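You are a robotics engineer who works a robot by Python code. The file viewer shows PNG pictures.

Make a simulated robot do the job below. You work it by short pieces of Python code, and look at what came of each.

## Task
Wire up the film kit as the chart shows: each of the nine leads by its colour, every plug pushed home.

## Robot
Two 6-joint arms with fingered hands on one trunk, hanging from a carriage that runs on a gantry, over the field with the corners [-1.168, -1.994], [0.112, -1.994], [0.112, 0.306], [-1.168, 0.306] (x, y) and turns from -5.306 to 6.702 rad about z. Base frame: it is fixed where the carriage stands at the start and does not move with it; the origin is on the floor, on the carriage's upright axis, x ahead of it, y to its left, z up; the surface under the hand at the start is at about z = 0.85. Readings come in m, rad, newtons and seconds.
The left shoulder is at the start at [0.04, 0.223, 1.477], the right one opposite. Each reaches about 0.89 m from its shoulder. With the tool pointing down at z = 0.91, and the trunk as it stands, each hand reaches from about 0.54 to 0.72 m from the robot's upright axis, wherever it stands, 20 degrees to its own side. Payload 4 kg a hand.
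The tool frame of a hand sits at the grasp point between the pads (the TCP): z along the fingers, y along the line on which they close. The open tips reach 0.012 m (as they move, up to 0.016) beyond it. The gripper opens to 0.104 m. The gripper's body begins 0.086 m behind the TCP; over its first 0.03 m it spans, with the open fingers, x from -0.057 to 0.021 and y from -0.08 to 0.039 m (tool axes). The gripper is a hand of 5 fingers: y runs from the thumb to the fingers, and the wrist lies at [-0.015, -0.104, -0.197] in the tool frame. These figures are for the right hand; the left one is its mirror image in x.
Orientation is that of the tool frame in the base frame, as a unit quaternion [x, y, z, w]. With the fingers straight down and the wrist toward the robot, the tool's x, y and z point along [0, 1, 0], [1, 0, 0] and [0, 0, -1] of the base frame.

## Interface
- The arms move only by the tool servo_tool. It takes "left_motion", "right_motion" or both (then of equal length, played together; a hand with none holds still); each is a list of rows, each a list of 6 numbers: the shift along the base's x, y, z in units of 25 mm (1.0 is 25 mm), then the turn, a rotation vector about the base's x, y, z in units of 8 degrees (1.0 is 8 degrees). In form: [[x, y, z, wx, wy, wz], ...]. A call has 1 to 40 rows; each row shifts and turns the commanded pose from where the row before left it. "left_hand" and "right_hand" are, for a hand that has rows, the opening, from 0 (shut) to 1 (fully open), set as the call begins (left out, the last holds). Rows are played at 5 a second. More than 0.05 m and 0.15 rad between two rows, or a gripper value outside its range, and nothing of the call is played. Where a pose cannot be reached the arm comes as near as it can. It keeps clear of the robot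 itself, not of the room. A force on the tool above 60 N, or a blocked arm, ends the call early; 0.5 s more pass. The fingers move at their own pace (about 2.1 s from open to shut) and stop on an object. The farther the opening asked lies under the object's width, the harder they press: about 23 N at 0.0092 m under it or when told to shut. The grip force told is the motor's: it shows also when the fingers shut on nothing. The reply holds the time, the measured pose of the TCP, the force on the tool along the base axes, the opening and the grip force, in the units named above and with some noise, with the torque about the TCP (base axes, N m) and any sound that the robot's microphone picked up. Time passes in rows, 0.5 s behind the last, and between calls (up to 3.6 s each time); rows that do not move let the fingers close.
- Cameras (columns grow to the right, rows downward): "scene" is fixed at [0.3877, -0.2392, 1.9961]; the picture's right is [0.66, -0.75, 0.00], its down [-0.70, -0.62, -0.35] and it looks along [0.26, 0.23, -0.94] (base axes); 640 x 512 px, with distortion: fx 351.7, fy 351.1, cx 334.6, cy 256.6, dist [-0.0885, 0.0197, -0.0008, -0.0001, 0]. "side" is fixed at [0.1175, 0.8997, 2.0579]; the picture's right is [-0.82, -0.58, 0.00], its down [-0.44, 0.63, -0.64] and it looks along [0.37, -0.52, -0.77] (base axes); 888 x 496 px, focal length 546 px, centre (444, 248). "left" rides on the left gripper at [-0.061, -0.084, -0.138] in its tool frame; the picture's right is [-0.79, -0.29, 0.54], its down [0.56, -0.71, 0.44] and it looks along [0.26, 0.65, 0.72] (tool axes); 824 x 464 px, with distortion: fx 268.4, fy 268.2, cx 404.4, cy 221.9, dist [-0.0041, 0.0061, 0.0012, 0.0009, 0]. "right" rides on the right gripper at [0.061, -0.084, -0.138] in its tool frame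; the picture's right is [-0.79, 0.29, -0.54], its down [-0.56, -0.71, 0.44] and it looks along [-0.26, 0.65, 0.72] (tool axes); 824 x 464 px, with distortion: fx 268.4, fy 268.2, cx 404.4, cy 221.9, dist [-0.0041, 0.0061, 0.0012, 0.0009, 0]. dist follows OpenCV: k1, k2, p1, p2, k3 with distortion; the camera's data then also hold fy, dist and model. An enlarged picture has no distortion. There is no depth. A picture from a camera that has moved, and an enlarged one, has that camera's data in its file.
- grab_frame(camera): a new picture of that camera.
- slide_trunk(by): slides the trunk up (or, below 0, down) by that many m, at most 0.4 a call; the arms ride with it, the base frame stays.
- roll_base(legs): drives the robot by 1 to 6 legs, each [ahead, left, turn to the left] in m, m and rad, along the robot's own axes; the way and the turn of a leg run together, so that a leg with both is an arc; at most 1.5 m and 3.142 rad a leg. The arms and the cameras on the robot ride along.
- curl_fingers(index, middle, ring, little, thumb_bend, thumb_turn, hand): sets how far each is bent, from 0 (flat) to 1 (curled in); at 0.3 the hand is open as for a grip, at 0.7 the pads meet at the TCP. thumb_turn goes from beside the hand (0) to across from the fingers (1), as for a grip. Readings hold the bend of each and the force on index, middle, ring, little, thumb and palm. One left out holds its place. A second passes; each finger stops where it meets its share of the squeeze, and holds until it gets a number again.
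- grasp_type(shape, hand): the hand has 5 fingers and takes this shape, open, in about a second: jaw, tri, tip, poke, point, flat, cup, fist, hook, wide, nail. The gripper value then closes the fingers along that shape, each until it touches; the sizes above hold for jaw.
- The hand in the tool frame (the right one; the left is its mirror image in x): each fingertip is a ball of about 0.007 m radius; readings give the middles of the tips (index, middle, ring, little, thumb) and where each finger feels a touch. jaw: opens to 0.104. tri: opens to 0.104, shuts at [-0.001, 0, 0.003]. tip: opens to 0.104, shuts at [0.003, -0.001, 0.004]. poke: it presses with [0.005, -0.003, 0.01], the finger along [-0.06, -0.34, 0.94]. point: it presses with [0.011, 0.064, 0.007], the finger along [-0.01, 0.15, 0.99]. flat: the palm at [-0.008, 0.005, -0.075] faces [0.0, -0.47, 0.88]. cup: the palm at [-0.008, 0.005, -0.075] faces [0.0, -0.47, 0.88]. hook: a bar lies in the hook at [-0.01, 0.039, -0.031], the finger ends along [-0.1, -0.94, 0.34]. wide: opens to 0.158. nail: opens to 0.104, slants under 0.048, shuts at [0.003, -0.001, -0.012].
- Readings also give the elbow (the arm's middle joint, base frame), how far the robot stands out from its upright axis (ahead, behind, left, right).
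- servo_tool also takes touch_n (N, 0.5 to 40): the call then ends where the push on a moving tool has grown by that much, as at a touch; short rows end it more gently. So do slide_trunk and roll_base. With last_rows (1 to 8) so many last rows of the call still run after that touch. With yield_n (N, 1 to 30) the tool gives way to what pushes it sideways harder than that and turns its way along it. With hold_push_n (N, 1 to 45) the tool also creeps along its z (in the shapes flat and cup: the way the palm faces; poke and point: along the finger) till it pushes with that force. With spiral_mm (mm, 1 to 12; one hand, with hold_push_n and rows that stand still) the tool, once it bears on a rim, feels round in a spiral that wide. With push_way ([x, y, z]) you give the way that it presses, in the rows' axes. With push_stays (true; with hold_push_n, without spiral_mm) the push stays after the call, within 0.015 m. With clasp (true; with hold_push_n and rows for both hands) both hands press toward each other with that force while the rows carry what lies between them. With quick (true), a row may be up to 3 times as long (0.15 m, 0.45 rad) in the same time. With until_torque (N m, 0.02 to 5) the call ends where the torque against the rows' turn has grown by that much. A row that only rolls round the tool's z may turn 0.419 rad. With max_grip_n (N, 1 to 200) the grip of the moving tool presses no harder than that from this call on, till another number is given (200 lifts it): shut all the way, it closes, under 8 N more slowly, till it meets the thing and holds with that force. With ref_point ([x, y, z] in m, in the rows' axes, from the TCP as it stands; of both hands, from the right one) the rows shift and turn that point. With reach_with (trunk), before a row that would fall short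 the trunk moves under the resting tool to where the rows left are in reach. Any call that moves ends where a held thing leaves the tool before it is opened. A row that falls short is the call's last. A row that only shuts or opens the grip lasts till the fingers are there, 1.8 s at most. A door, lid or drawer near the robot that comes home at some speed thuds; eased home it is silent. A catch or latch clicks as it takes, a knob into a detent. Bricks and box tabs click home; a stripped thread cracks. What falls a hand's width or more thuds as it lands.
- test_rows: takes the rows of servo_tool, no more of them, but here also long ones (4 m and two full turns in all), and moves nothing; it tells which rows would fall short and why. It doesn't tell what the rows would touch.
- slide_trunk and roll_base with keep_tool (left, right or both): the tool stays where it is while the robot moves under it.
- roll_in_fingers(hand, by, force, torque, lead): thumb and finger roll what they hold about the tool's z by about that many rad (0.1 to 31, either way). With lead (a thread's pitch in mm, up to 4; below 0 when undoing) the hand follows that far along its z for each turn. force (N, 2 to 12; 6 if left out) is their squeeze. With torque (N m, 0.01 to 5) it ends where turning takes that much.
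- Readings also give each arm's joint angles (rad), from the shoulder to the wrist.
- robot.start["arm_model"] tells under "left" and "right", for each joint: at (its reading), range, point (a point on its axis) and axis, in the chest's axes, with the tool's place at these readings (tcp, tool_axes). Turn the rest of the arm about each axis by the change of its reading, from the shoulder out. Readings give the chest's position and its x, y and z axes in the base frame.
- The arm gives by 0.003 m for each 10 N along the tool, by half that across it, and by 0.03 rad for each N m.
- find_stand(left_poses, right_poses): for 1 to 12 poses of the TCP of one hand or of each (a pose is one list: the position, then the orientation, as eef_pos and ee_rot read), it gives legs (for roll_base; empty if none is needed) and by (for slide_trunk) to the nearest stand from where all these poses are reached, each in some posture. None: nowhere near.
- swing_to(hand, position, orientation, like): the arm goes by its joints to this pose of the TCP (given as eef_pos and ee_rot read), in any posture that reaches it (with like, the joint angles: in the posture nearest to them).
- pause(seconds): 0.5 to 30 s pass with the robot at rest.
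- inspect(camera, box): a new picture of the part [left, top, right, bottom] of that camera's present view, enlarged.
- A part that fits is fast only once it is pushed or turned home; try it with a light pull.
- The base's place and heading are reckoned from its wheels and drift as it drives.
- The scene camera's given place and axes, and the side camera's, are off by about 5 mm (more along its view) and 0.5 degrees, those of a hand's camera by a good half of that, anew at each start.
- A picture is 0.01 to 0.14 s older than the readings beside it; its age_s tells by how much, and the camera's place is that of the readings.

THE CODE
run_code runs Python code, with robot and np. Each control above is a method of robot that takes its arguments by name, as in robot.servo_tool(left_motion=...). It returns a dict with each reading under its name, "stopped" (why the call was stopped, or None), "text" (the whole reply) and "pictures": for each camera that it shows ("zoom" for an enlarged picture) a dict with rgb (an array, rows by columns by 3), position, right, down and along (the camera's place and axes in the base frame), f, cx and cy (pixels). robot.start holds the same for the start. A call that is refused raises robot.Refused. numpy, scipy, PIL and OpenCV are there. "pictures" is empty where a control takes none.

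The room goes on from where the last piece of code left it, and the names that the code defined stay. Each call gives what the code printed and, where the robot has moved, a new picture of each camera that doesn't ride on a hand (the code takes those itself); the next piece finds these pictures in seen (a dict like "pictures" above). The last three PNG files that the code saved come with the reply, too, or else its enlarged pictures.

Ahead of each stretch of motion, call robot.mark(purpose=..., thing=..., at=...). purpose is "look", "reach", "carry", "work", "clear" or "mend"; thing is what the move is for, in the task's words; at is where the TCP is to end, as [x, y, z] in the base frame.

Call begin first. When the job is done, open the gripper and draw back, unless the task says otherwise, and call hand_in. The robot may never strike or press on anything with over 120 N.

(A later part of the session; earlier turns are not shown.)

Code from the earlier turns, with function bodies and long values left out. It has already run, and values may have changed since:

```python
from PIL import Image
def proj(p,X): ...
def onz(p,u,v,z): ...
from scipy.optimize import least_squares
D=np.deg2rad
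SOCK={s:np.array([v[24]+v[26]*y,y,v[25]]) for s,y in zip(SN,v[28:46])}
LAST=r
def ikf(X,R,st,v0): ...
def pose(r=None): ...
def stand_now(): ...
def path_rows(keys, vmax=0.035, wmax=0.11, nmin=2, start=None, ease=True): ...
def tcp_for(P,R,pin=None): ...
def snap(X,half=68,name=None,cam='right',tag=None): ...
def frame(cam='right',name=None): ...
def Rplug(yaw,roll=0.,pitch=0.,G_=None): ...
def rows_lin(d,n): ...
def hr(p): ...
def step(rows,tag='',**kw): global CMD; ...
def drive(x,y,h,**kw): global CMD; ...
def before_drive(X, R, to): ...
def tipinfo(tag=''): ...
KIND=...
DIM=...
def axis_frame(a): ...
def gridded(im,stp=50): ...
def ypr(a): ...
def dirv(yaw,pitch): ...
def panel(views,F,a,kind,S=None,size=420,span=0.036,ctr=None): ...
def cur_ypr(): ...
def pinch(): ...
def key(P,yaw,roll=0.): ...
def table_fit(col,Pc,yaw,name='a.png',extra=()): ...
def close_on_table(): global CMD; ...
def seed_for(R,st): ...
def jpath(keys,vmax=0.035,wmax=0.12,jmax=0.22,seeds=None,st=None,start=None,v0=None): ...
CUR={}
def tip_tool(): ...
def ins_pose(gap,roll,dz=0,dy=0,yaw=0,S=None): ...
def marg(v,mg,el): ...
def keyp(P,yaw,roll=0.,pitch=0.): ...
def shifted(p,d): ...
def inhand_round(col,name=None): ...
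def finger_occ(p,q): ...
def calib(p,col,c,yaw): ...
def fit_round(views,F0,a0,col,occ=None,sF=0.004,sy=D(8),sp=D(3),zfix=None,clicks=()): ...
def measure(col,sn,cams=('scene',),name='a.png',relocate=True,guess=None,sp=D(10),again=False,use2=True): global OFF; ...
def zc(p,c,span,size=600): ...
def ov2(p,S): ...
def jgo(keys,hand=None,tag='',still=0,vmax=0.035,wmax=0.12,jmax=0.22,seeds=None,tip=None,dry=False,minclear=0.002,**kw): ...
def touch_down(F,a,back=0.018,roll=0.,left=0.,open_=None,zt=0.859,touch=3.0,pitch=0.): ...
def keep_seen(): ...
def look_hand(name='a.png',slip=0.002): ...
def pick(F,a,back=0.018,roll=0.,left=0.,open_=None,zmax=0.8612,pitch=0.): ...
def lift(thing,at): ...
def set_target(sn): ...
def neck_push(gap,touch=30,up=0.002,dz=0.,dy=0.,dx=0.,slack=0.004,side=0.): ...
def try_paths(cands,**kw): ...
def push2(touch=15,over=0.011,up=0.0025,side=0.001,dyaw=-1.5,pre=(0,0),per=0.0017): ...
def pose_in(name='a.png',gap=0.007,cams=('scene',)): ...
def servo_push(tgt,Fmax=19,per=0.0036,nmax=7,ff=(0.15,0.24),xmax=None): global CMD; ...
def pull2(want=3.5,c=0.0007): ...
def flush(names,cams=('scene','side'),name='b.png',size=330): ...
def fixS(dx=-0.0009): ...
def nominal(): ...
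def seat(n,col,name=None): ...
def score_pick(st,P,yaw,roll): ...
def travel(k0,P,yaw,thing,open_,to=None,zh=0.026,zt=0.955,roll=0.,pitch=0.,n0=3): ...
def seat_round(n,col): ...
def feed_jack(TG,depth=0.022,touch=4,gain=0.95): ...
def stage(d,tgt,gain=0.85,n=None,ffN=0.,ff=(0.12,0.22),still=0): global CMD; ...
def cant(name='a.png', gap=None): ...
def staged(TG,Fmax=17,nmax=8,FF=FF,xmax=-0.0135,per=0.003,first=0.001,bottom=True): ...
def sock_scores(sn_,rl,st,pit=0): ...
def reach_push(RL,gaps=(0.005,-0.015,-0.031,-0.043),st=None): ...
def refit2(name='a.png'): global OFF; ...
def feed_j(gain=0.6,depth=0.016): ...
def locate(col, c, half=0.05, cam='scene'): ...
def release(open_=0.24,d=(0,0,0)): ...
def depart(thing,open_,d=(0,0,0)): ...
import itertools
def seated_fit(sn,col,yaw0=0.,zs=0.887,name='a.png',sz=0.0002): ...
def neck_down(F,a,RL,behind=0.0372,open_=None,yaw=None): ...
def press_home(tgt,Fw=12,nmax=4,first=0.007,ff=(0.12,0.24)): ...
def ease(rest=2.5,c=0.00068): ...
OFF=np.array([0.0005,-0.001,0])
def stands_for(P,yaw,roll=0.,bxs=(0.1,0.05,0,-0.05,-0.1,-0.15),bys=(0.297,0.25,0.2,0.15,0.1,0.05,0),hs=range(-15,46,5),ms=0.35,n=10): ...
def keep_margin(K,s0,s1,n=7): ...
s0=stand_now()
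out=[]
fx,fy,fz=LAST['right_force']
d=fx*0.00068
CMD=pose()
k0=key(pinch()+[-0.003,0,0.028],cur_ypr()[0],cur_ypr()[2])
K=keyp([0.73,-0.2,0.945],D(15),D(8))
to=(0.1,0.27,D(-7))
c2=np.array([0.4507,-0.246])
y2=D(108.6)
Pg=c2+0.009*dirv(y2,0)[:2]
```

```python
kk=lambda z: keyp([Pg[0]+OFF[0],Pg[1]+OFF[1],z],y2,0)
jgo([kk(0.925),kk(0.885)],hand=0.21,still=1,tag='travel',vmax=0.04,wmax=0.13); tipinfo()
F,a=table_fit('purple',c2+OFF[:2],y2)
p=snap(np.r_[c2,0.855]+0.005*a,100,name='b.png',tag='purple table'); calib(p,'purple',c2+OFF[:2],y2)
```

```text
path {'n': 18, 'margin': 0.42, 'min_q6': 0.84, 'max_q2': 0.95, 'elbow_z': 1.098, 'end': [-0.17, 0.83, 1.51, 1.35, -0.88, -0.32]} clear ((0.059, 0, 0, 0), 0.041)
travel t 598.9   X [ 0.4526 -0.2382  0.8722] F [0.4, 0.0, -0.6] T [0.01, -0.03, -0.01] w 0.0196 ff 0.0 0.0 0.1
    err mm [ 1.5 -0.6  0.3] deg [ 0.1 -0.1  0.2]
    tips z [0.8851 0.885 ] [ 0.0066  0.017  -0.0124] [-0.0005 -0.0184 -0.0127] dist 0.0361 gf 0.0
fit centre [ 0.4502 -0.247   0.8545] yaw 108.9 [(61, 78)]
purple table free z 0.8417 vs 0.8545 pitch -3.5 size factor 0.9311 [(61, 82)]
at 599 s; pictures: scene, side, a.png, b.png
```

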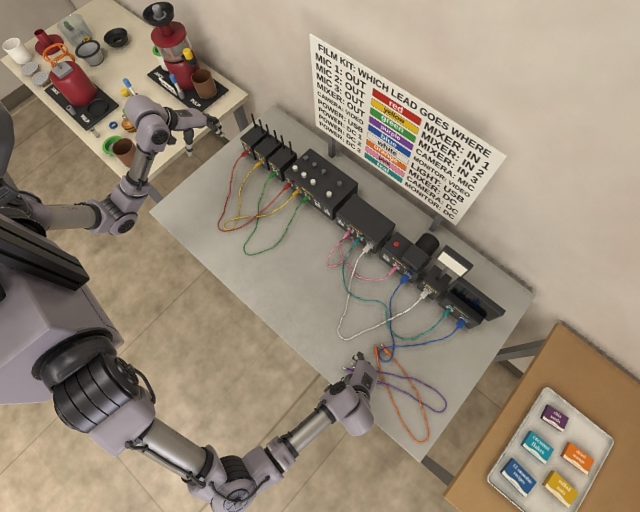

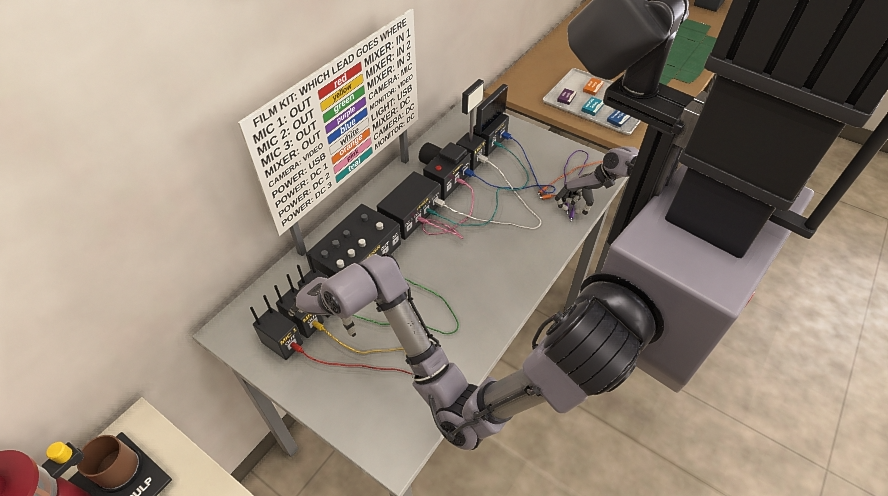

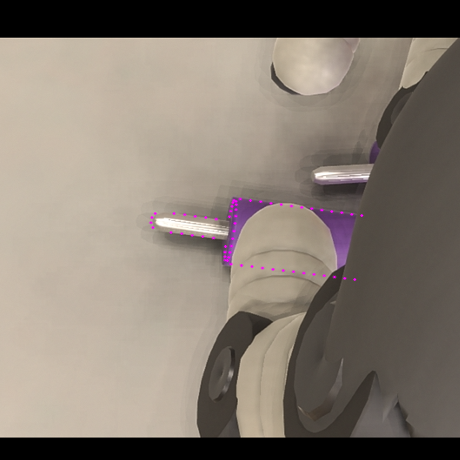

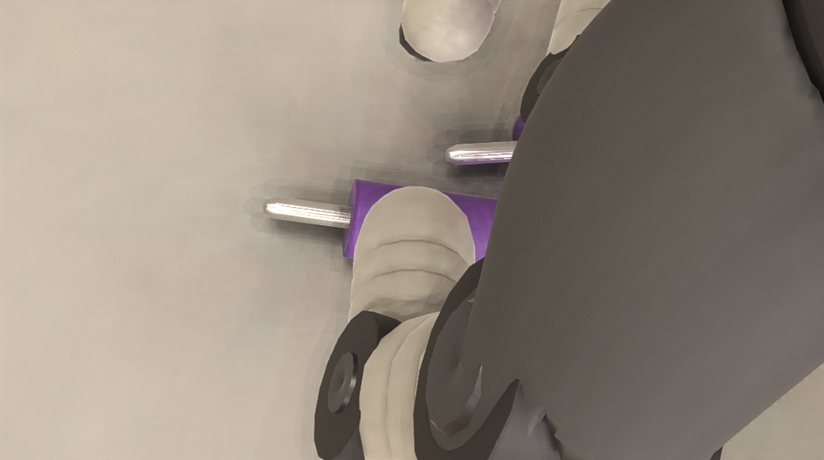

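```python
q=hr(p); z=0.855
pts={k:onz(q,u,v,z) for k,(u,v) in dict(c1=(356,180),c2=(345,256),tip=(264.5,207),base=(347,216),pa=(310,201.5),pb=(308,222.5),p1=(446,155)).items()}
print({k:np.round(v,4).tolist() for k,v in pts.items()})
fr=axis_frame(a)
for k,v in pts.items(): print(k,np.round(fr.T@(v-F)*1000,2))
print(np.round(fr.T@(q['position']-F)*1000,1))
Image.fromarray(zc(q,F+0.002*a,0.016,800)).save('a.png')
```

```text
{'c1': [0.4516, -0.2317, 0.855], 'c2': [0.4391, -0.2354, 0.855], 'tip': [0.4407, -0.2202, 0.855], 'base': [0.4453, -0.2329, 0.855], 'pa': [0.4448, -0.2264, 0.855], 'pb': [0.4415, -0.2277, 0.855], 'p1': [0.4629, -0.2438, 0.855]}
c1 [ 0.05 -6.29  0.5 ]
c2 [0.57 6.73 0.5 ]
tip [14.4  0.4  0.5]
base [0.92 0.1  0.5 ]
pa [ 7.22 -1.53  0.5 ]
pb [7.12 2.03 0.5 ]
p1 [-15.08 -13.05   0.5 ]
[ 20.4  66.3 172.2]
at 599 s; pictures: a.png
```

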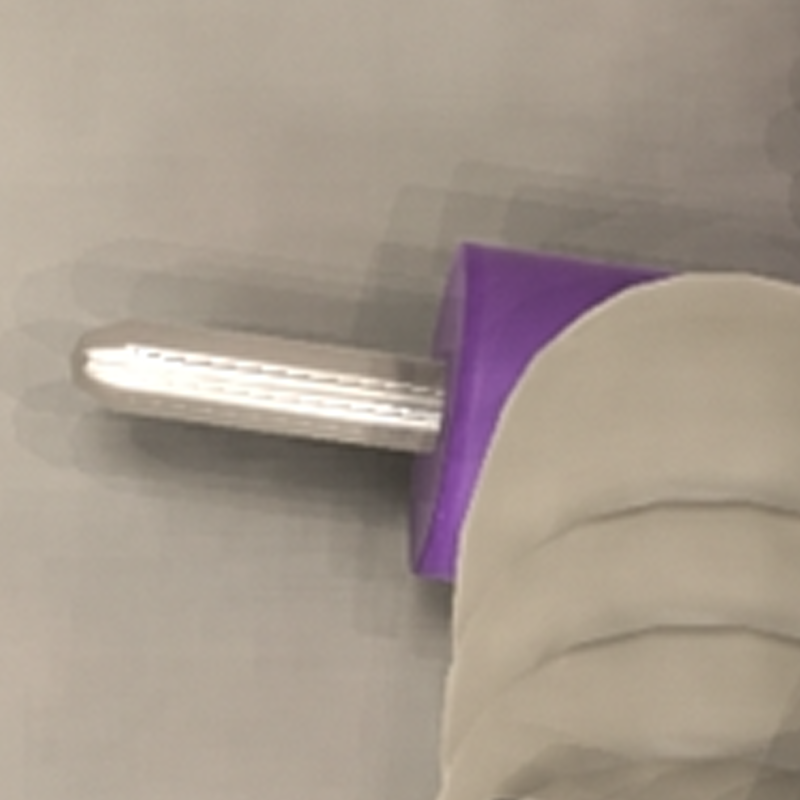

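```python
DIM['mini'].update(rb=0.0061,rp=0.00175,lp=0.0142)
F=F+0.0003*a
robot.mark(purpose='reach',thing='purple lead',at=[float(x) for x in np.round(F-0.0055*a+[0,0,0.004],3)])
d=touch_down(F,a,0.0052)
frame(); snap(F-0.005*a,90,name='a.png')
```

```text
touch t 601.6 STOP stopped in row 11 (right hand): the force on the tool changed by as mu X [ 0.4482 -0.2379  0.8479] F [0.3, 0.0, -0.3] T [-0.01, 0.0, -0.03] w 0.0219 ff 0.1 0.1 0.1
    tips z [0.8608 0.8608] [ 0.0066  0.017  -0.0124] [-0.0005 -0.0184 -0.0127] dist 0.0361 gf 0.0
Traceback (most recent call last):
  File "code254", line 5, in <module>
    d=touch_down(F,a,0.0052)
  File "code136", line 6, in touch_down
    step(rows,'touch',touch_n=touch,**({} if open_ is None else dict(right_hand=open_))); tipinfo(); print('   ',LAST['right_touch'])
                                                                                                                 ~~~~^^^^^^^^^^^^^^^
KeyError: 'right_touch'
at 602 s; pictures: scene, side
```

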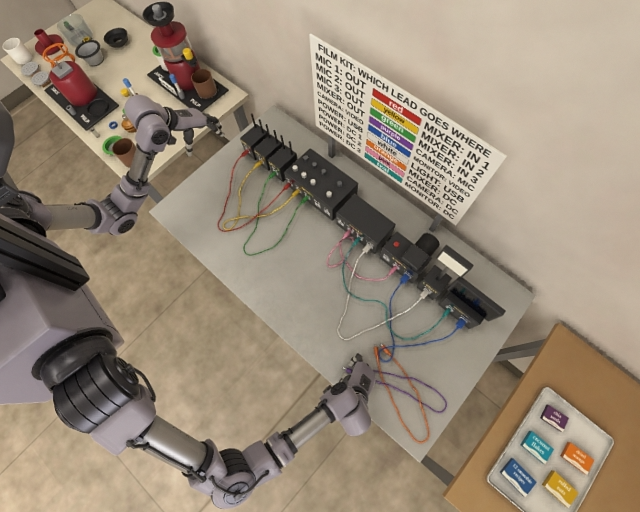

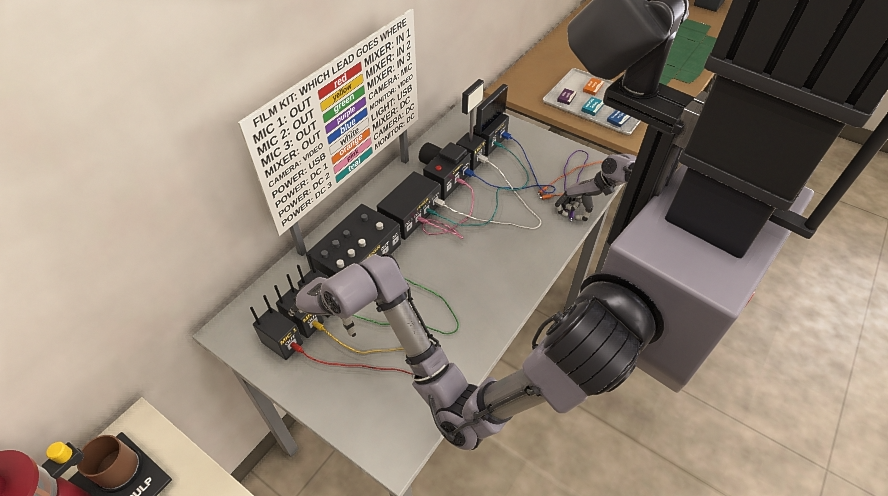

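```python
def touch_down(F,a,back=0.018,roll=0.,left=0.,open_=None,zt=0.859,touch=3.0,pitch=0.):
    yaw=np.arctan2(a[1],a[0]); R=Rplug(yaw,roll,pitch); fr=axis_frame(dirv(yaw,0)); P=F-back*a+left*fr[:,1]; P[2]=zt+0.010
    bias=pose()[0]-CMD[0]; bias[2]=0
    rows,PX,PR=path_rows([(tcp_for(P,R,np.array([0.0042,-0.0008,-0.0124]))-0.5*bias,R)],0.007,0.06,start=CMD,ease=False)
    rows+=rows_lin([0,0,-0.0195],13)
    step(rows,'touch',touch_n=touch,**({} if open_ is None else dict(right_hand=open_))); tipinfo(); print('   ',LAST.get('right_touch'))
    return rel_tips(F,a)
def rel_tips(F,a):
    fr=axis_frame(dirv(np.arctan2(a[1],a[0]),0)); X,R=pose(); T=np.array(LAST['right_fingertips']); d=[np.round(fr.T@(X+R@T[i]-F)*1000,1) for i in(0,4)]; print('    index, thumb vs plug front',d); return d
rel_tips(F,a); print(LAST['text'][:300])
frame(); snap(F-0.005*a,100,name='a.png')
```

```text
index, thumb vs plug front [array([ -7.9, -18.7,   6.3]), array([-5. , 17.3,  6.3])]
time_s: 601.6
left_eef_pos: [0.6543, 0.5345, 1.1104]
left_ee_rot: [0.743, 0.669, 0.0, 0.0]
left_force: [0.4, -0.4, 0.4]
left_torque: [0.05, -0.01, 0.03]
left_width: 0.1039
left_gripper_force: 0.0
left_shape: jaw
left_bend: [0.3, 0.3, 0.3, 0.3, 0.3, 0.98]
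left_finger forces: [0.0, 0.1, 0.0, 0.0, 0.1,
at 602 s; pictures: a.png
```

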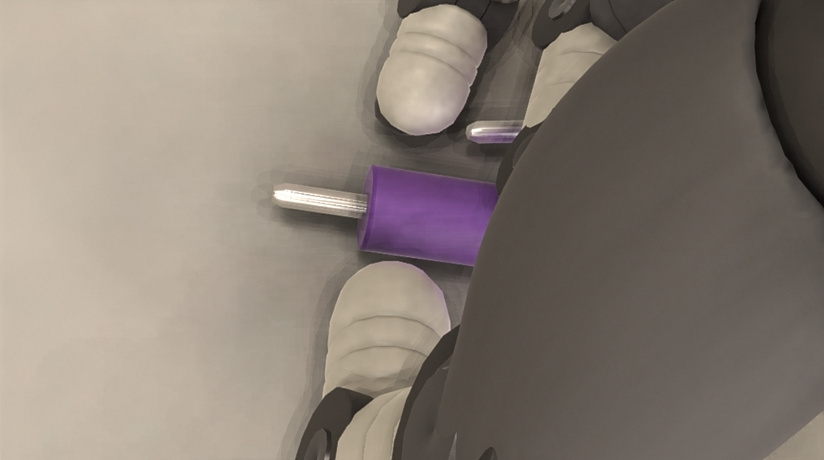

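```python
robot.mark(purpose='carry',thing='purple lead',at=[float(x) for x in np.round(pose()[0]+0.016*a,3)])
close_on_table(); rel_tips(F,a)
assert 0.019<np.linalg.norm(np.subtract(LAST['right_fingertips'][0],LAST['right_fingertips'][4]))<0.028
rows=np.array(rows_lin(0.016*a,3)); rows[0,2]+=0.0016/0.025
step(list(rows)+[[0]*6],'draw'); rel_tips(F,a)
frame(); A=hr(snap(F+0.01*a,100,name='a.png'))
F2,a2,info=fit_round([A],F+0.016*a,a,'purple',finger_occ,sF=0.003,sp=D(3)); print(np.round(axis_frame(a).T@(F2-F)*1000,1),ypr(a2),info)
```

```text
close t 603.9   X [ 0.4483 -0.2378  0.847 ] F [-0.8, 0.6, 4.0] T [0.01, 0.05, 0.02] w 0.0063 ff 5.3 5.6 0.1
    tips z [0.8607 0.8598] [ 0.0069  0.0067 -0.0125] [-0.0004 -0.0138 -0.0129] dist 0.0218 gf 5.3
    index, thumb vs plug front [array([-4.8, -9. ,  6.2]), array([-6.2, 12.7,  5.3])]
draw t 604.8   X [ 0.4436 -0.2244  0.8471] F [1.5, -1.0, 2.3] T [-0.02, 0.02, 0.0] w 0.0053 ff 4.4 4.4 0.1
    index, thumb vs plug front [array([ 9.4, -8.9,  6.3]), array([ 8. , 12.8,  5.4])]
[13.7  0.8 -1.5] [108.   -2.2] [(52, 65)]
at 605 s; pictures: scene, side, a.png
```

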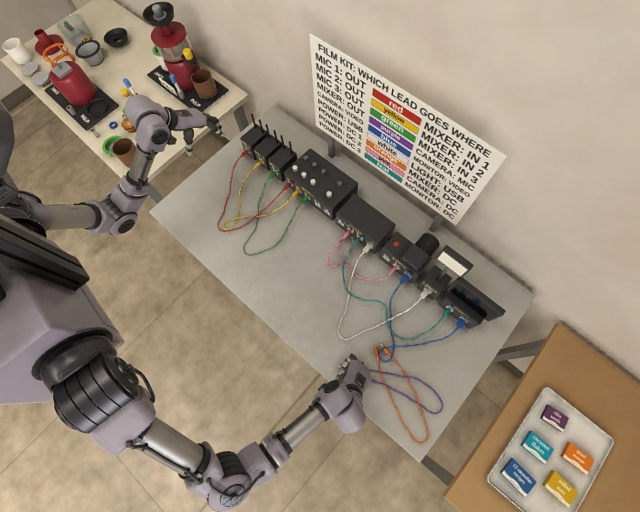

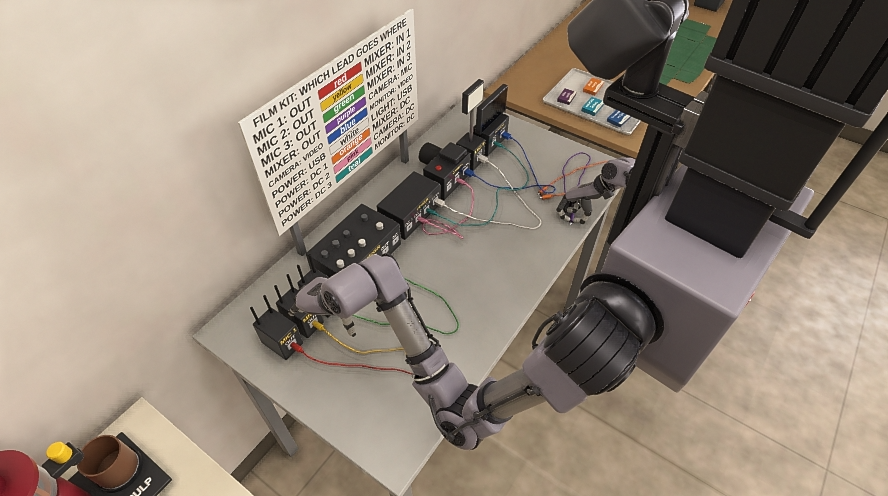

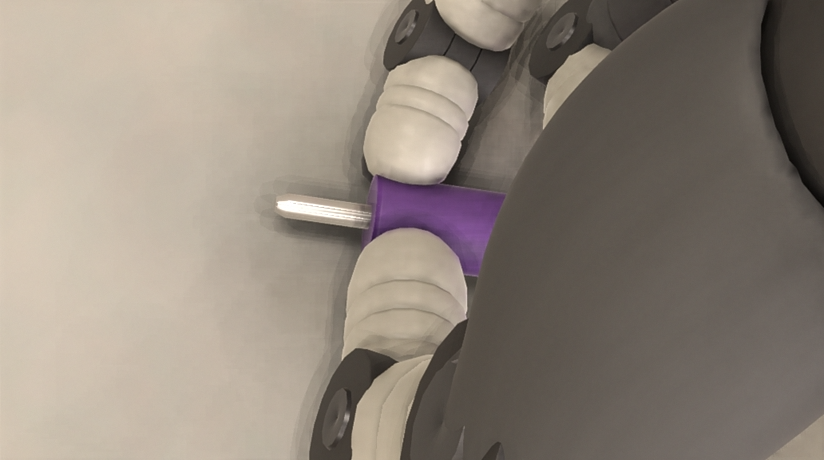

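```python
F=F2.copy(); a=dirv(np.arctan2(a2[1],a2[0]),0); F[2]=0.8546
robot.mark(purpose='reach',thing='purple lead',at=[float(x) for x in np.round(pose()[0]-0.013*a,3)])
rows=[[0,0,0.0012/0.025,0,0,0]]+rows_lin(-0.0142*a,3)+[[0]*6]
step(rows,'shift',right_hand=0.175); d=rel_tips(F,a)
frame(); A=hr(snap(F-0.008*a,100,name='a.png'))
F3,a3,info=fit_round([A],F,a,'purple',finger_occ,zfix=0.00005,sp=D(0.1)); print(np.round(axis_frame(a).T@(F3-F)*1000,1),ypr(a3),info); d=rel_tips(F3,a3)
assert -21<(d[0][0]+d[1][0])/2<-15
close_on_table()
```

```text
shift t 606.3   X [ 0.4481 -0.237   0.8496] F [0.3, -0.5, 0.5] T [-0.01, 0.01, -0.01] w 0.0178 ff 0.0 0.0 0.1
    index, thumb vs plug front [array([-19.3, -18.4,   6.9]), array([-18. ,  15.1,   8.7])]
[-4.3 -0.3  0. ] [109.  -0.] [(79, 102)]
    index, thumb vs plug front [array([-15.4, -17.8,   6.9]), array([-13.4,  15.7,   8.7])]
Traceback (most recent call last):
  File "code257", line 8, in <module>
    assert -21<(d[0][0]+d[1][0])/2<-15
           ^^^^^^^^^^^^^^^^^^^^^^^^^^^
AssertionError
at 606 s; pictures: scene, side, a.png
```

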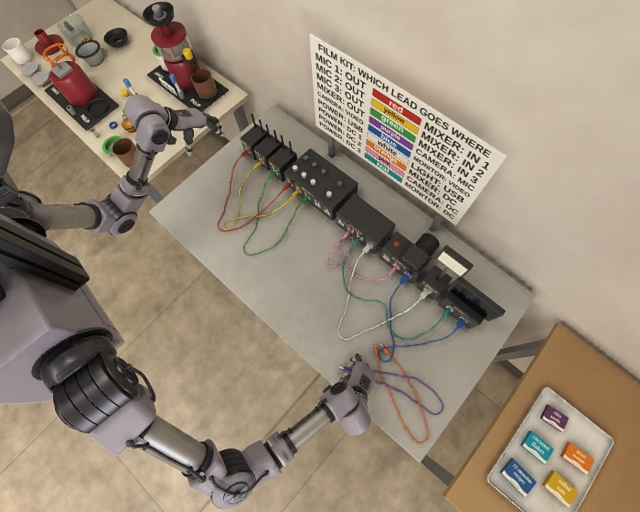

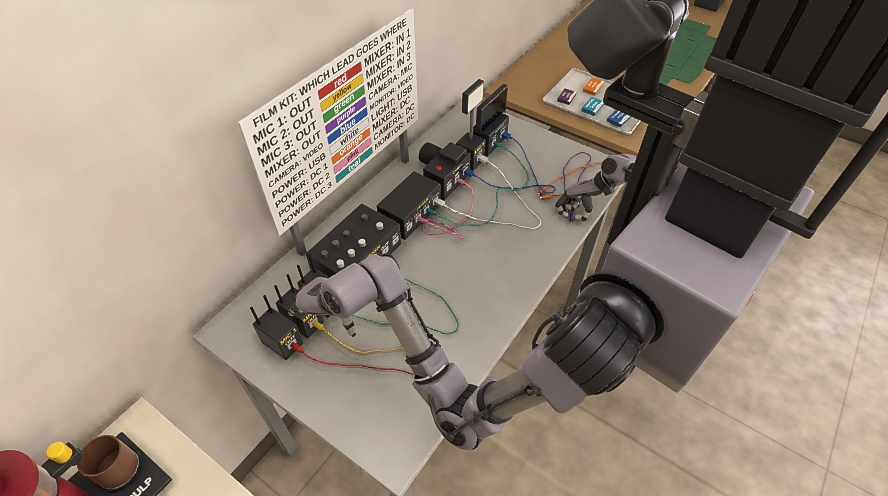

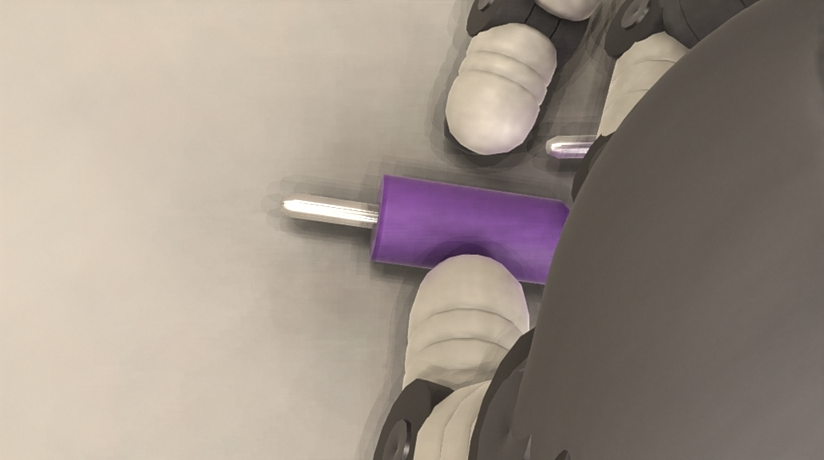

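```python
F,a=F3,a3
rows=[list(-0.002*a/0.025+[0,0,-0.0012/0.025])+[0,0,0]]+[[0]*6]*4
step(rows,'close',right_hand=0.0,max_grip_n=5,hold_push_n=3,push_way=[0,0,-1]); CMD=pose(); tipinfo(); rel_tips(F,a)
lift('purple lead',SOCK['CMIC']-[0.016,0,0.015])
inhand_round('purple','a.png')
```

```text
close t 608.1   X [ 0.4482 -0.2385  0.846 ] F [-0.9, 0.0, 3.1] T [0.02, 0.0, 0.02] w 0.0074 ff 4.9 4.9 0.1
    tips z [0.8592 0.8602] [ 0.0069  0.0094 -0.0122] [ 0.0009 -0.0131 -0.0139] dist 0.0233 gf 5.0
    index, thumb vs plug front [array([-15.5, -11.8,   4.6]), array([-15.5,  11.6,   5.6])]
lift t 609.2   X [ 0.4479 -0.2402  0.8698] F [0.0, -0.5, -0.1] T [0.0, -0.01, -0.02] w 0.0055 ff 9.8 9.4 0.0
    tips z [0.883  0.8824] [ 0.0069  0.0094 -0.0122] [-0.0008 -0.012  -0.013 ] dist 0.0228 gf 10.4
in hand [(75, 92)] [15.8 -6.4 -3.8] [ 0.898 -0.253  0.359] guess [17.9 -7.  -3.7]
at 609 s; pictures: scene, side, a.png
```

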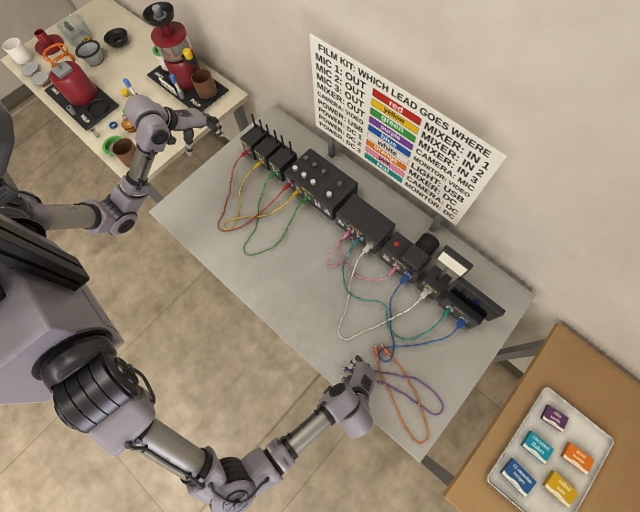

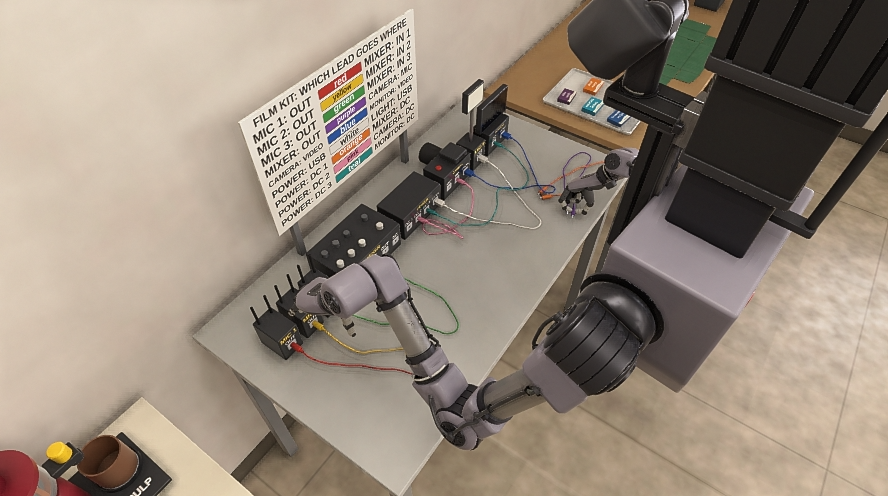

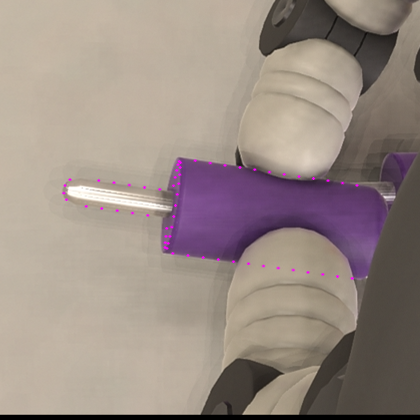

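```python
set_target('CMIC'); RL=D(-14); print(CUR['S'])
for st in ((0.1,0.25,25),(0.1,0.2,25),(0.1,0.22,22),(0.1,0.27,22),(0.1,0.25,20),(0.1,0.2,28),(0.1,0.297,28),(0.1,0.15,25)):
    to=(st[0],st[1],D(st[2])); print(st,sock_scores('CMIC',-14,to+(1.41,)),np.round(before_drive(*keyp([0.70,-0.11,0.96],D(20)),to)[0],3))
```

```text
[ 0.80214349 -0.1023894   0.887     ]
(0.1, 0.25, 25) (0.37, ([0.47, 0.32, 0.67, -0.63, -1.35, 2.42], 1.132)) [ 0.433 -0.348  0.947]
(0.1, 0.2, 25) (0.36, ([0.5, 0.24, 0.66, -0.7, -1.4, 2.46], 1.132)) [ 0.459 -0.305  0.947]
(0.1, 0.22, 22) (0.27, ([0.56, 0.22, 0.57, -0.74, -1.34, 2.46], 1.142)) [ 0.479 -0.304  0.947]
(0.1, 0.27, 22) (0.27, ([0.53, 0.3, 0.57, -0.68, -1.28, 2.42], 1.142)) [ 0.456 -0.348  0.947]
(0.1, 0.25, 20) (0.2, ([0.6, 0.23, 0.5, -0.75, -1.27, 2.45], 1.15)) [ 0.486 -0.317  0.947]
(0.1, 0.2, 28) (0.43, ([0.22, 0.28, 1.09, -0.6, -1.58, 2.41], 1.094)) [ 0.428 -0.323  0.947]
(0.1, 0.297, 28) (0.43, ([0.37, 0.44, 0.73, -0.5, -1.32, 2.41], 1.131)) [ 0.374 -0.404  0.947]
(0.1, 0.15, 25) (0.3, ([0.56, 0.16, 0.6, -0.76, -1.43, 2.5], 1.138)) [ 0.485 -0.263  0.947]
at 609 s; pictures: none, as the robot has not moved
```

```python
to=(0.1,0.18,D(26)); print(sock_scores('CMIC',-14,to+(1.41,)))
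c=[]
for yw,z,(x,y),rl in itertools.product((-10,10,30,50),(0.96,),((0.47,-0.27),(0.49,-0.27)),(0,-10)):
    c.append(((yw,z,x,y,rl),[keyp([0.452,-0.245,0.925],D(95),0),keyp([x,y,z],D(yw),D(rl))]))
for o in try_paths(c): print(o)
for tag,ks in c:
    try:
        rows,PX,PR,info=jpath(ks,0.04,0.13,0.22,None); print(tag,info)
    except AssertionError as ex: print(tag,'x')
```

```text
(0.37, ([0.5, 0.22, 0.67, -0.7, -1.42, 2.47], 1.13))
(0.69, (50, 0.96, 0.49, -0.27, 0), 11, 0.66, 0.96)
(0.69, (50, 0.96, 0.49, -0.27, -10), 11, 0.67, 0.95)
(0.67, (30, 0.96, 0.49, -0.27, 0), 13, 0.66, 0.95)
(0.67, (30, 0.96, 0.49, -0.27, -10), 14, 0.67, 0.95)
(0.66, (10, 0.96, 0.49, -0.27, -10), 16, 0.7, 0.94)
(0.66, (50, 0.96, 0.47, -0.27, 0), 11, 0.66, 0.98)
(-10, 0.96, 0.47, -0.27, 0) {'n': 19, 'margin': 0.38, 'min_q6': 0.69, 'max_q2': 0.94, 'elbow_z': 1.085, 'end': [-0.02, 0.36, 1.72, -0.3, -1.62, 2.03]}
(-10, 0.96, 0.47, -0.27, -10) {'n': 19, 'margin': 0.45, 'min_q6': 0.69, 'max_q2': 0.94, 'elbow_z': 1.076, 'end': [-0.01, 0.28, 1.64, -0.56, -1.56, 2.02]}
(-10, 0.96, 0.49, -0.27, 0) {'n': 19, 'margin': 0.39, 'min_q6': 0.7, 'max_q2': 0.94, 'elbow_z': 1.084, 'end': [0.05, 0.33, 1.65, -0.33, -1.61, 2.0]}
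(-10, 0.96, 0.49, -0.27, -10) {'n': 19, 'margin': 0.46, 'min_q6': 0.7, 'max_q2': 0.94, 'elbow_z': 1.076, 'end': [0.05, 0.25, 1.58, -0.58, -1.55, 2.01]}
(10, 0.96, 0.47, -0.27, 0) {'n': 16, 'margin': 0.6, 'min_q6': 0.65, 'max_q2': 0.95, 'elbow_z': 1.101, 'end': [-0.15, 0.48, 1.82, -0.15, -1.41, 1.83]}
(10, 0.96, 0.47, -0.27, -10) {'n': 16, 'margin': 0.64, 'min_q6': 0.67, 'max_q2': 0.94, 'elbow_z': 1.088, 'end': [-0.16, 0.39, 1.77, -0.42, -1.32, 1.85]}
(10, 0.96, 0.49, -0.27, 0) {'n': 16, 'margin': 0.6, 'min_q6': 0.69, 'max_q2': 0.94, 'elbow_z': 1.095, 'end': [-0.08, 0.44, 1.76, -0.17, -1.41, 1.79]}
(10, 0.96, 0.49, -0.27, -10) {'n': 16, 'margin': 0.66, 'min_q6': 0.7, 'max_q2': 0.94, 'elbow_z': 1.084, 'end': [-0.1, 0.36, 1.71, -0.44, -1.31, 1.82]}
(30, 0.96, 0.47, -0.27, 0) {'n': 14, 'margin': 0.64, 'min_q6': 0.62, 'max_q2': 0.97, 'elbow_z': 1.134, 'end': [-0.27, 0.64, 1.86, 0.05, -1.16, 1.64]}
(30, 0.96, 0.47, -0.27, -10) {'n': 14, 'margin': 0.65, 'min_q6': 0.63, 'max_q2': 0.96, 'elbow_z': 1.12, 'end': [-0.31, 0.56, 1.84, -0.22, -1.05, 1.7]}
(30, 0.96, 0.49, -0.27, 0) {'n': 13, 'margin': 0.67, 'min_q6': 0.66, 'max_q2': 0.95, 'elbow_z': 1.121, 'end': [-0.19, 0.59, 1.81, 0.04, -1.18, 1.58]}
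(30, 0.96, 0.49, -0.27, -10) {'n': 14, 'margin': 0.67, 'min_q6': 0.67, 'max_q2': 0.95, 'elbow_z': 1.109, 'end': [-0.23, 0.51, 1.79, -0.23, -1.06, 1.64]}
(50, 0.96, 0.47, -0.27, 0) {'n': 11, 'margin': 0.66, 'min_q6': 0.66, 'max_q2': 0.98, 'elbow_z': 1.174, 'end': [-0.36, 0.82, 1.86, 0.29, -0.89, 1.4]}
(50, 0.96, 0.47, -0.27, -10) {'n': 11, 'margin': 0.66, 'min_q6': 0.7, 'max_q2': 0.95, 'elbow_z': 1.165, 'end': [-0.42, 0.75, 1.83, -0.0, -0.73, 1.54]}
(50, 0.96, 0.49, -0.27, 0) {'n': 11, 'margin': 0.69, 'min_q6': 0.66, 'max_q2': 0.96, 'elbow_z': 1.157, 'end': [-0.27, 0.75, 1.81, 0.3, -0.94, 1.31]}
(50, 0.96, 0.49, -0.27, -10) {'n': 11, 'margin': 0.69, 'min_q6': 0.67, 'max_q2': 0.95, 'elbow_z': 1.148, 'end': [-0.33, 0.69, 1.8, 0.03, -0.77, 1.43]}
at 609 s; pictures: none, as the robot has not moved
```

```python
jgo([keyp([0.452,-0.245,0.925],D(95),0),keyp([0.472,-0.275,0.96],D(0),D(-10))],tip=tip_tool(),tag='carry',vmax=0.04,wmax=0.13)
drive(*to); tipinfo()
jgo([ins_pose(0.04,RL,0.03),ins_pose(0.024,RL,0.001)],still=1,tip=tip_tool(),tag='front',vmax=0.03)
tipinfo(); F,a,S=measure('purple','CMIC')
```

```text
path {'n': 18, 'margin': 0.57, 'min_q6': 0.69, 'max_q2': 0.94, 'elbow_z': 1.081, 'end': [-0.08, 0.33, 1.7, -0.49, -1.44, 1.93]} clear ((0.286, 4, 3, 0), 0.048)
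carry t 613.1   X [ 0.472  -0.2795  0.9461] F [0.1, 0.2, 0.6] T [-0.04, -0.03, 0.0] w 0.0045 ff 11.5 10.5 0.1
    err mm [ 0.1  0.6 -1.4] deg [ 0.1  0.1 -0.1]
leg [-0.02 -0.09] 0.556 max x,y [0.102 0.267]
drive t 615.2   X [ 0.7014 -0.0942  0.9475] F [-0.6, -0.3, -0.4] T [0.02, 0.02, 0.0] w 0.0045 ff 11.5 10.7 0.1
   stand [0.0994, 0.1789, 0.446]
    tips z [0.9625 0.9582] [ 0.0075  0.0079 -0.0123] [ 0.     -0.0112 -0.0129] dist 0.0205 gf 11.4
  path {'n': 8, 'margin': 0.39, 'min_q6': 1.44, 'max_q2': 0.32, 'elbow_z': 1.077, 'end': [0.35, 0.2, 0.93, -0.7, -1.51, 2.43]} clear ((0.021, 7, 12, 0), 0.036)
front t 617.3   X [ 0.7472 -0.1057  0.8801] F [0.8, -0.5, 0.0] T [-0.02, -0.01, 0.01] w 0.0048 ff 12.0 11.2 0.1
    err mm [-2.4  1.1  0.9] deg [-0.  -0.3 -0.1]
    tips z [0.8955 0.8898] [ 0.0075  0.0079 -0.0123] [ 0.     -0.0112 -0.0129] dist 0.0205 gf 10.1
   sockets seen [('CMIC', [1.0, -1.7])]
   tip-S [-28.4   0.1   3.5] yaw,pitch [-8.6  4.6] [(44, 69), ('second view', np.float64(0.0), 24.4, 13.1)] F tool [15.3 -5.5 -4.3] a [ 0.941 -0.096  0.325] S [ 0.8031 -0.1041  0.887 ]
at 617 s; pictures: scene, side, a.png
```

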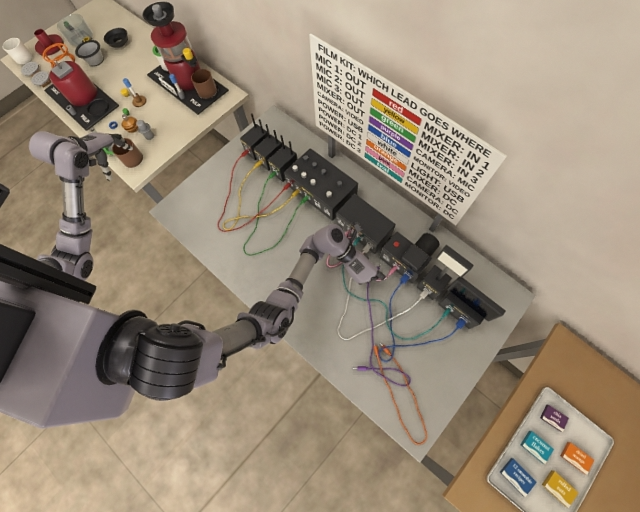

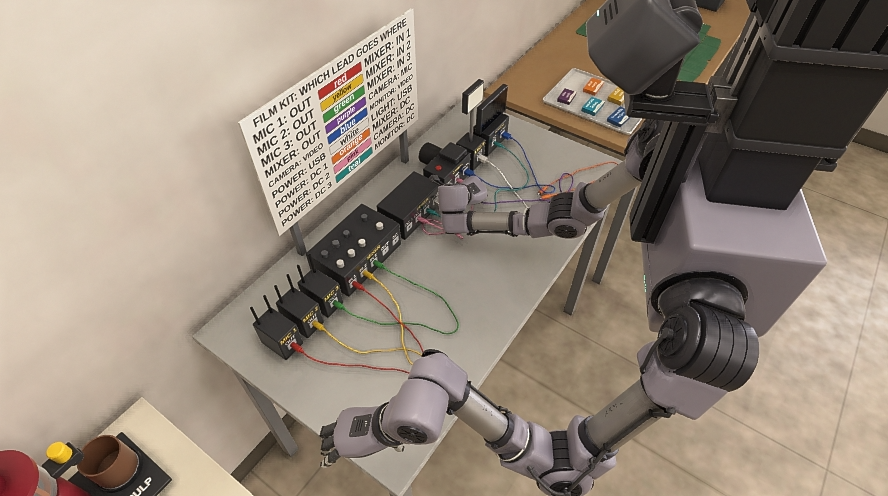

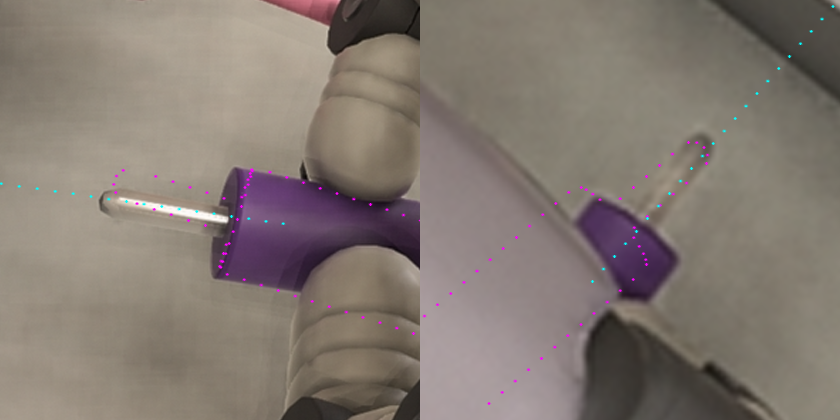

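```python
def multi_fit(A,F0,col,yaws=(-4,0,4),pitches=(0,6,12,18),sp=D(6)):
    res=[]
    for yw,pt in itertools.product(yaws,pitches):
        a0=dirv(D(yw),D(pt)); F1,a1,info=fit_round([A],F0+[0,0,0.015*np.sin(D(pt))],a0,col,finger_occ,sF=0.003,sp=sp,sy=D(5)); res.append((info[0][0],info[0][1],F1,a1,yw,pt))
    res.sort(key=lambda r:-r[0])
    for r in res[:6]: print('   ',r[0],r[1],np.round((r[2]-CUR['S'])*1000,1),ypr(r[3]),r[4:])
    return res[0][2],res[0][3]
A,B=CUR['views']; X,R=pose(); Ft=np.array([15.8,-6.4,-3.8])/1000
F,a=multi_fit(A,X+R@Ft,'purple')
print(np.round((pinch()-CUR['S'])*1000,1))
Image.fromarray(panel([A,B],F,a,'mini',CUR['S'],size=600,span=0.02,ctr=F+0.003*a)).save('a.png')
```

```text
47 66 [-42.2   3.6   4. ] [-8.3  5.2] (-4, 12)
    45 65 [-42.2   4.2   4.8] [-7.9  6.2] (-4, 18)
    45 69 [-42.3   2.1   2.2] [-7.5  4.9] (4, 0)
    44 68 [-42.3   2.3   2.3] [-8.4  4.3] (-4, 0)
    43 68 [-42.3   2.2   2.2] [-8.2  4.9] (0, 0)
    42 69 [-42.3   2.9   3.1] [-8.3  5. ] (-4, 6)
[-56.7   2.6   5.6]
at 617 s; pictures: a.png
```

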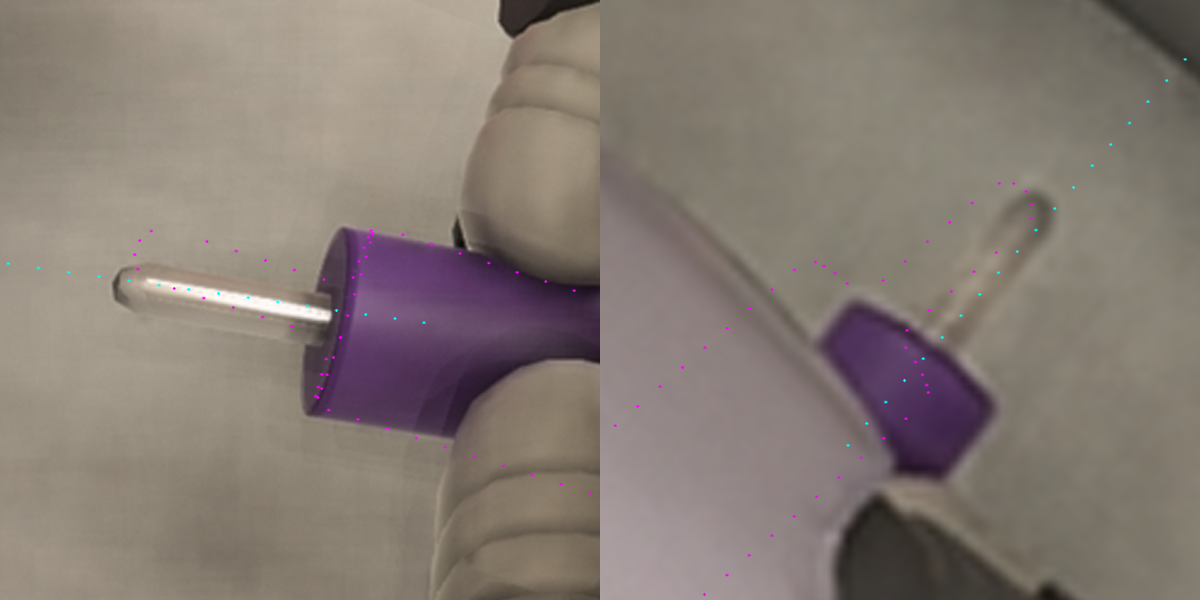

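```python
CK={}
def clean(views,c,span=0.018,size=800,name='a.png',gain=1.3):
    CK.update(views=views,c=np.array(c),span=span,size=size)
    ims=[gridded(np.ascontiguousarray(np.clip(zc(p,c,span,size)*gain,0,255).astype(np.uint8)),100) for p in views]
    Image.fromarray(np.hstack(ims)).save(name)
def unck(vi,q):
    p=CK['views'][vi]; c=CK['c']; ppm=p['f']/np.linalg.norm(c-p['position']); sc=CK['size']/(2*CK['span']*ppm)
    return np.array(proj(p,c))+(np.array(q,float)-CK['size']/2)/sc,sc
clean([A,B],F+0.003*a)
```

```text
at 617 s; pictures: a.png
```

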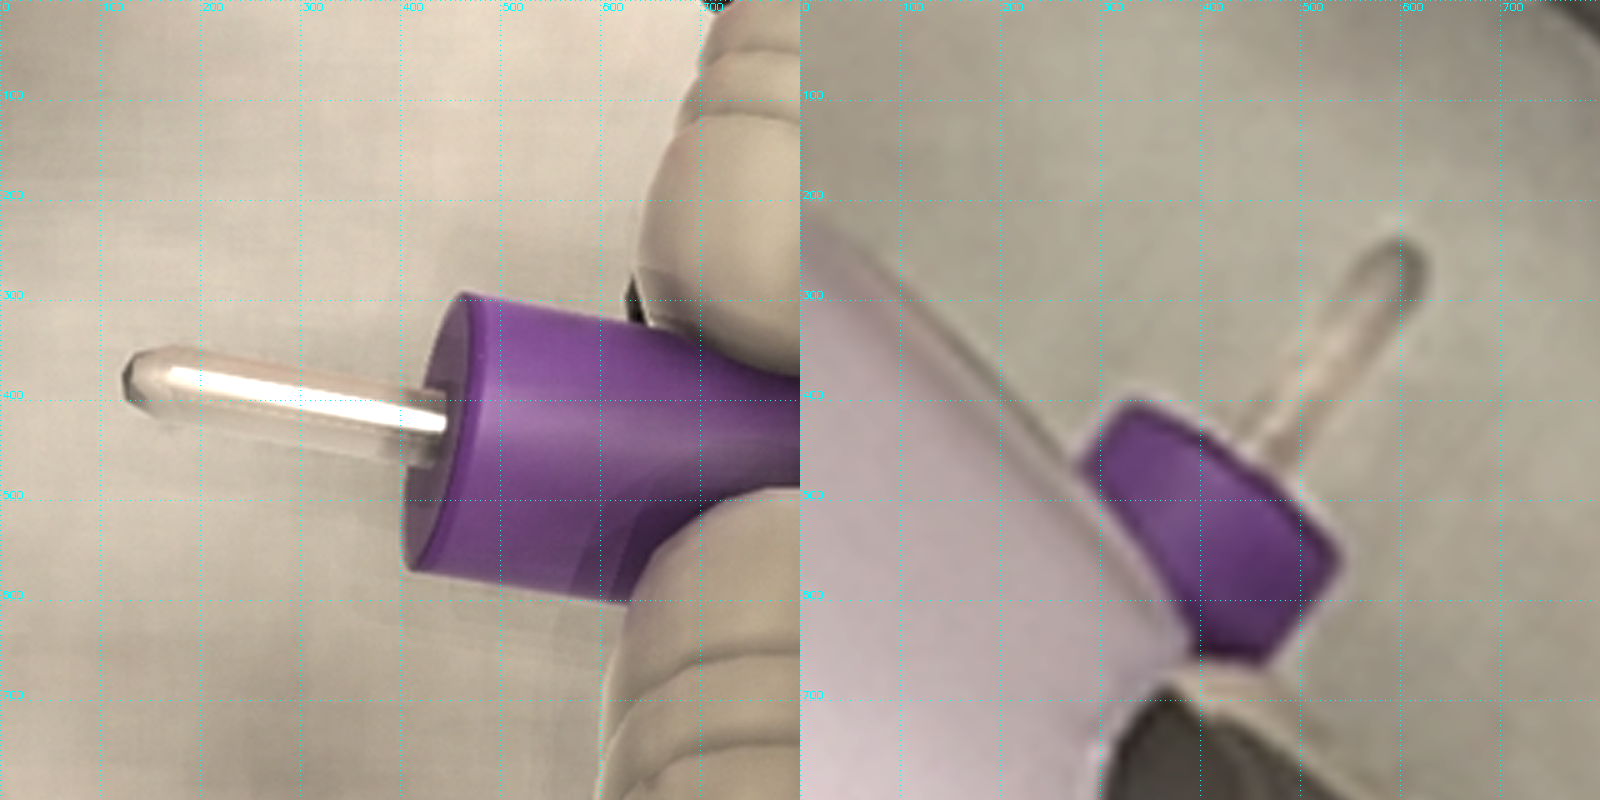

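```python
def click_fit(H,Sx,col,F0,ell=None,name='a.png'):
    # H,Sx: (corner, corner, tip) in the hand and the scene enlargement
    global OFF
    A,B=CK['views']; d=DIM[KIND[col]]; S0=CUR['S']; w=S0-A['position']; w/=np.linalg.norm(w)
    def feats(vi,c):
        (c1,sc),(c2,_),(t,_)=[unck(vi,q) for q in c]; return (c1+c2)/2,t,np.linalg.norm(c1-c2),sc
    ch,th,wh,sh=feats(0,H); cs,ts,ws,ss=feats(1,Sx)
    def res(x):
        F=x[:3]; a=dirv(x[3],x[4]); T=F+d['lp']*a; e=x[5]*w; v=A['position']-F; n=np.cross(a,v); n/=np.linalg.norm(n)
        r=[*((proj(A,F)-ch)*sh/2),*((proj(A,T)-th)*sh/3),(np.linalg.norm(proj(A,F+d['rb']*n)-proj(A,F-d['rb']*n))-wh)*sh/2.0]
        al=proj(B,T)-proj(B,F); al/=np.linalg.norm(al); ac=np.array([-al[1],al[0]]); r1=(proj(B,F-e)-cs)*ss; r2=(proj(B,T-e)-ts)*ss
        r+=[r1@ac/3,r2@ac/3,r1@al/10,r2@al/10]
        if ell is not None: r.append((a@v/np.linalg.norm(v)-ell)/0.02)
        r+=list((F-F0)/0.004)+[x[5]/0.004]
        return np.array(r)
    o=least_squares(res,np.r_[F0,0,0,0],x_scale=[.001]*3+[.02,.02,.001]); x=o.x; F=x[:3]; a=dirv(x[3],x[4]); e=x[5]*w; S0=S0+e
    X,R=pose(); CUR.update(F=R.T@(F-X),a=R.T@a,S=S0,zs=S0[2],views=[A,shifted(B,e)]); OFF=np.r_[(S0-SOCK[CUR['sn']])[:2],0]
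    print('   res',np.round(o.fun,1),'\n   tip-S',np.round((F+d['lp']*a-S0)*1000,1),'yaw,pitch',ypr(a),'F tool',np.round(CUR['F']*1000,1),'S',np.round(S0,4),'pinch-F',np.round((pinch()-F)*1000,1))
    Image.fromarray(panel(CUR['views'],F,a,KIND[col],S0,size=600,span=0.02,ctr=F+0.003*a)).save(name); return F,a,S0
F,a,S=click_fit([(463,293),(413,570),(124,380)],[(326,398),(541,562),(612,245)],'purple',X+R@Ft,ell=0.175)
```

```text
res [ 0.7  0.1 -1.4 -0.4 -0.6  0.1 -0.2 -1.5 -0.1 -0.   0.1  0.2  0.3 -1.4] 
   tip-S [-26.    1.1   0.5] yaw,pitch [3.3 6.1] F tool [16.4 -7.1 -5.1] S [ 0.802  -0.1006  0.8912] pinch-F [-15.5  -1.2   2.4]
at 617 s; pictures: a.png
```

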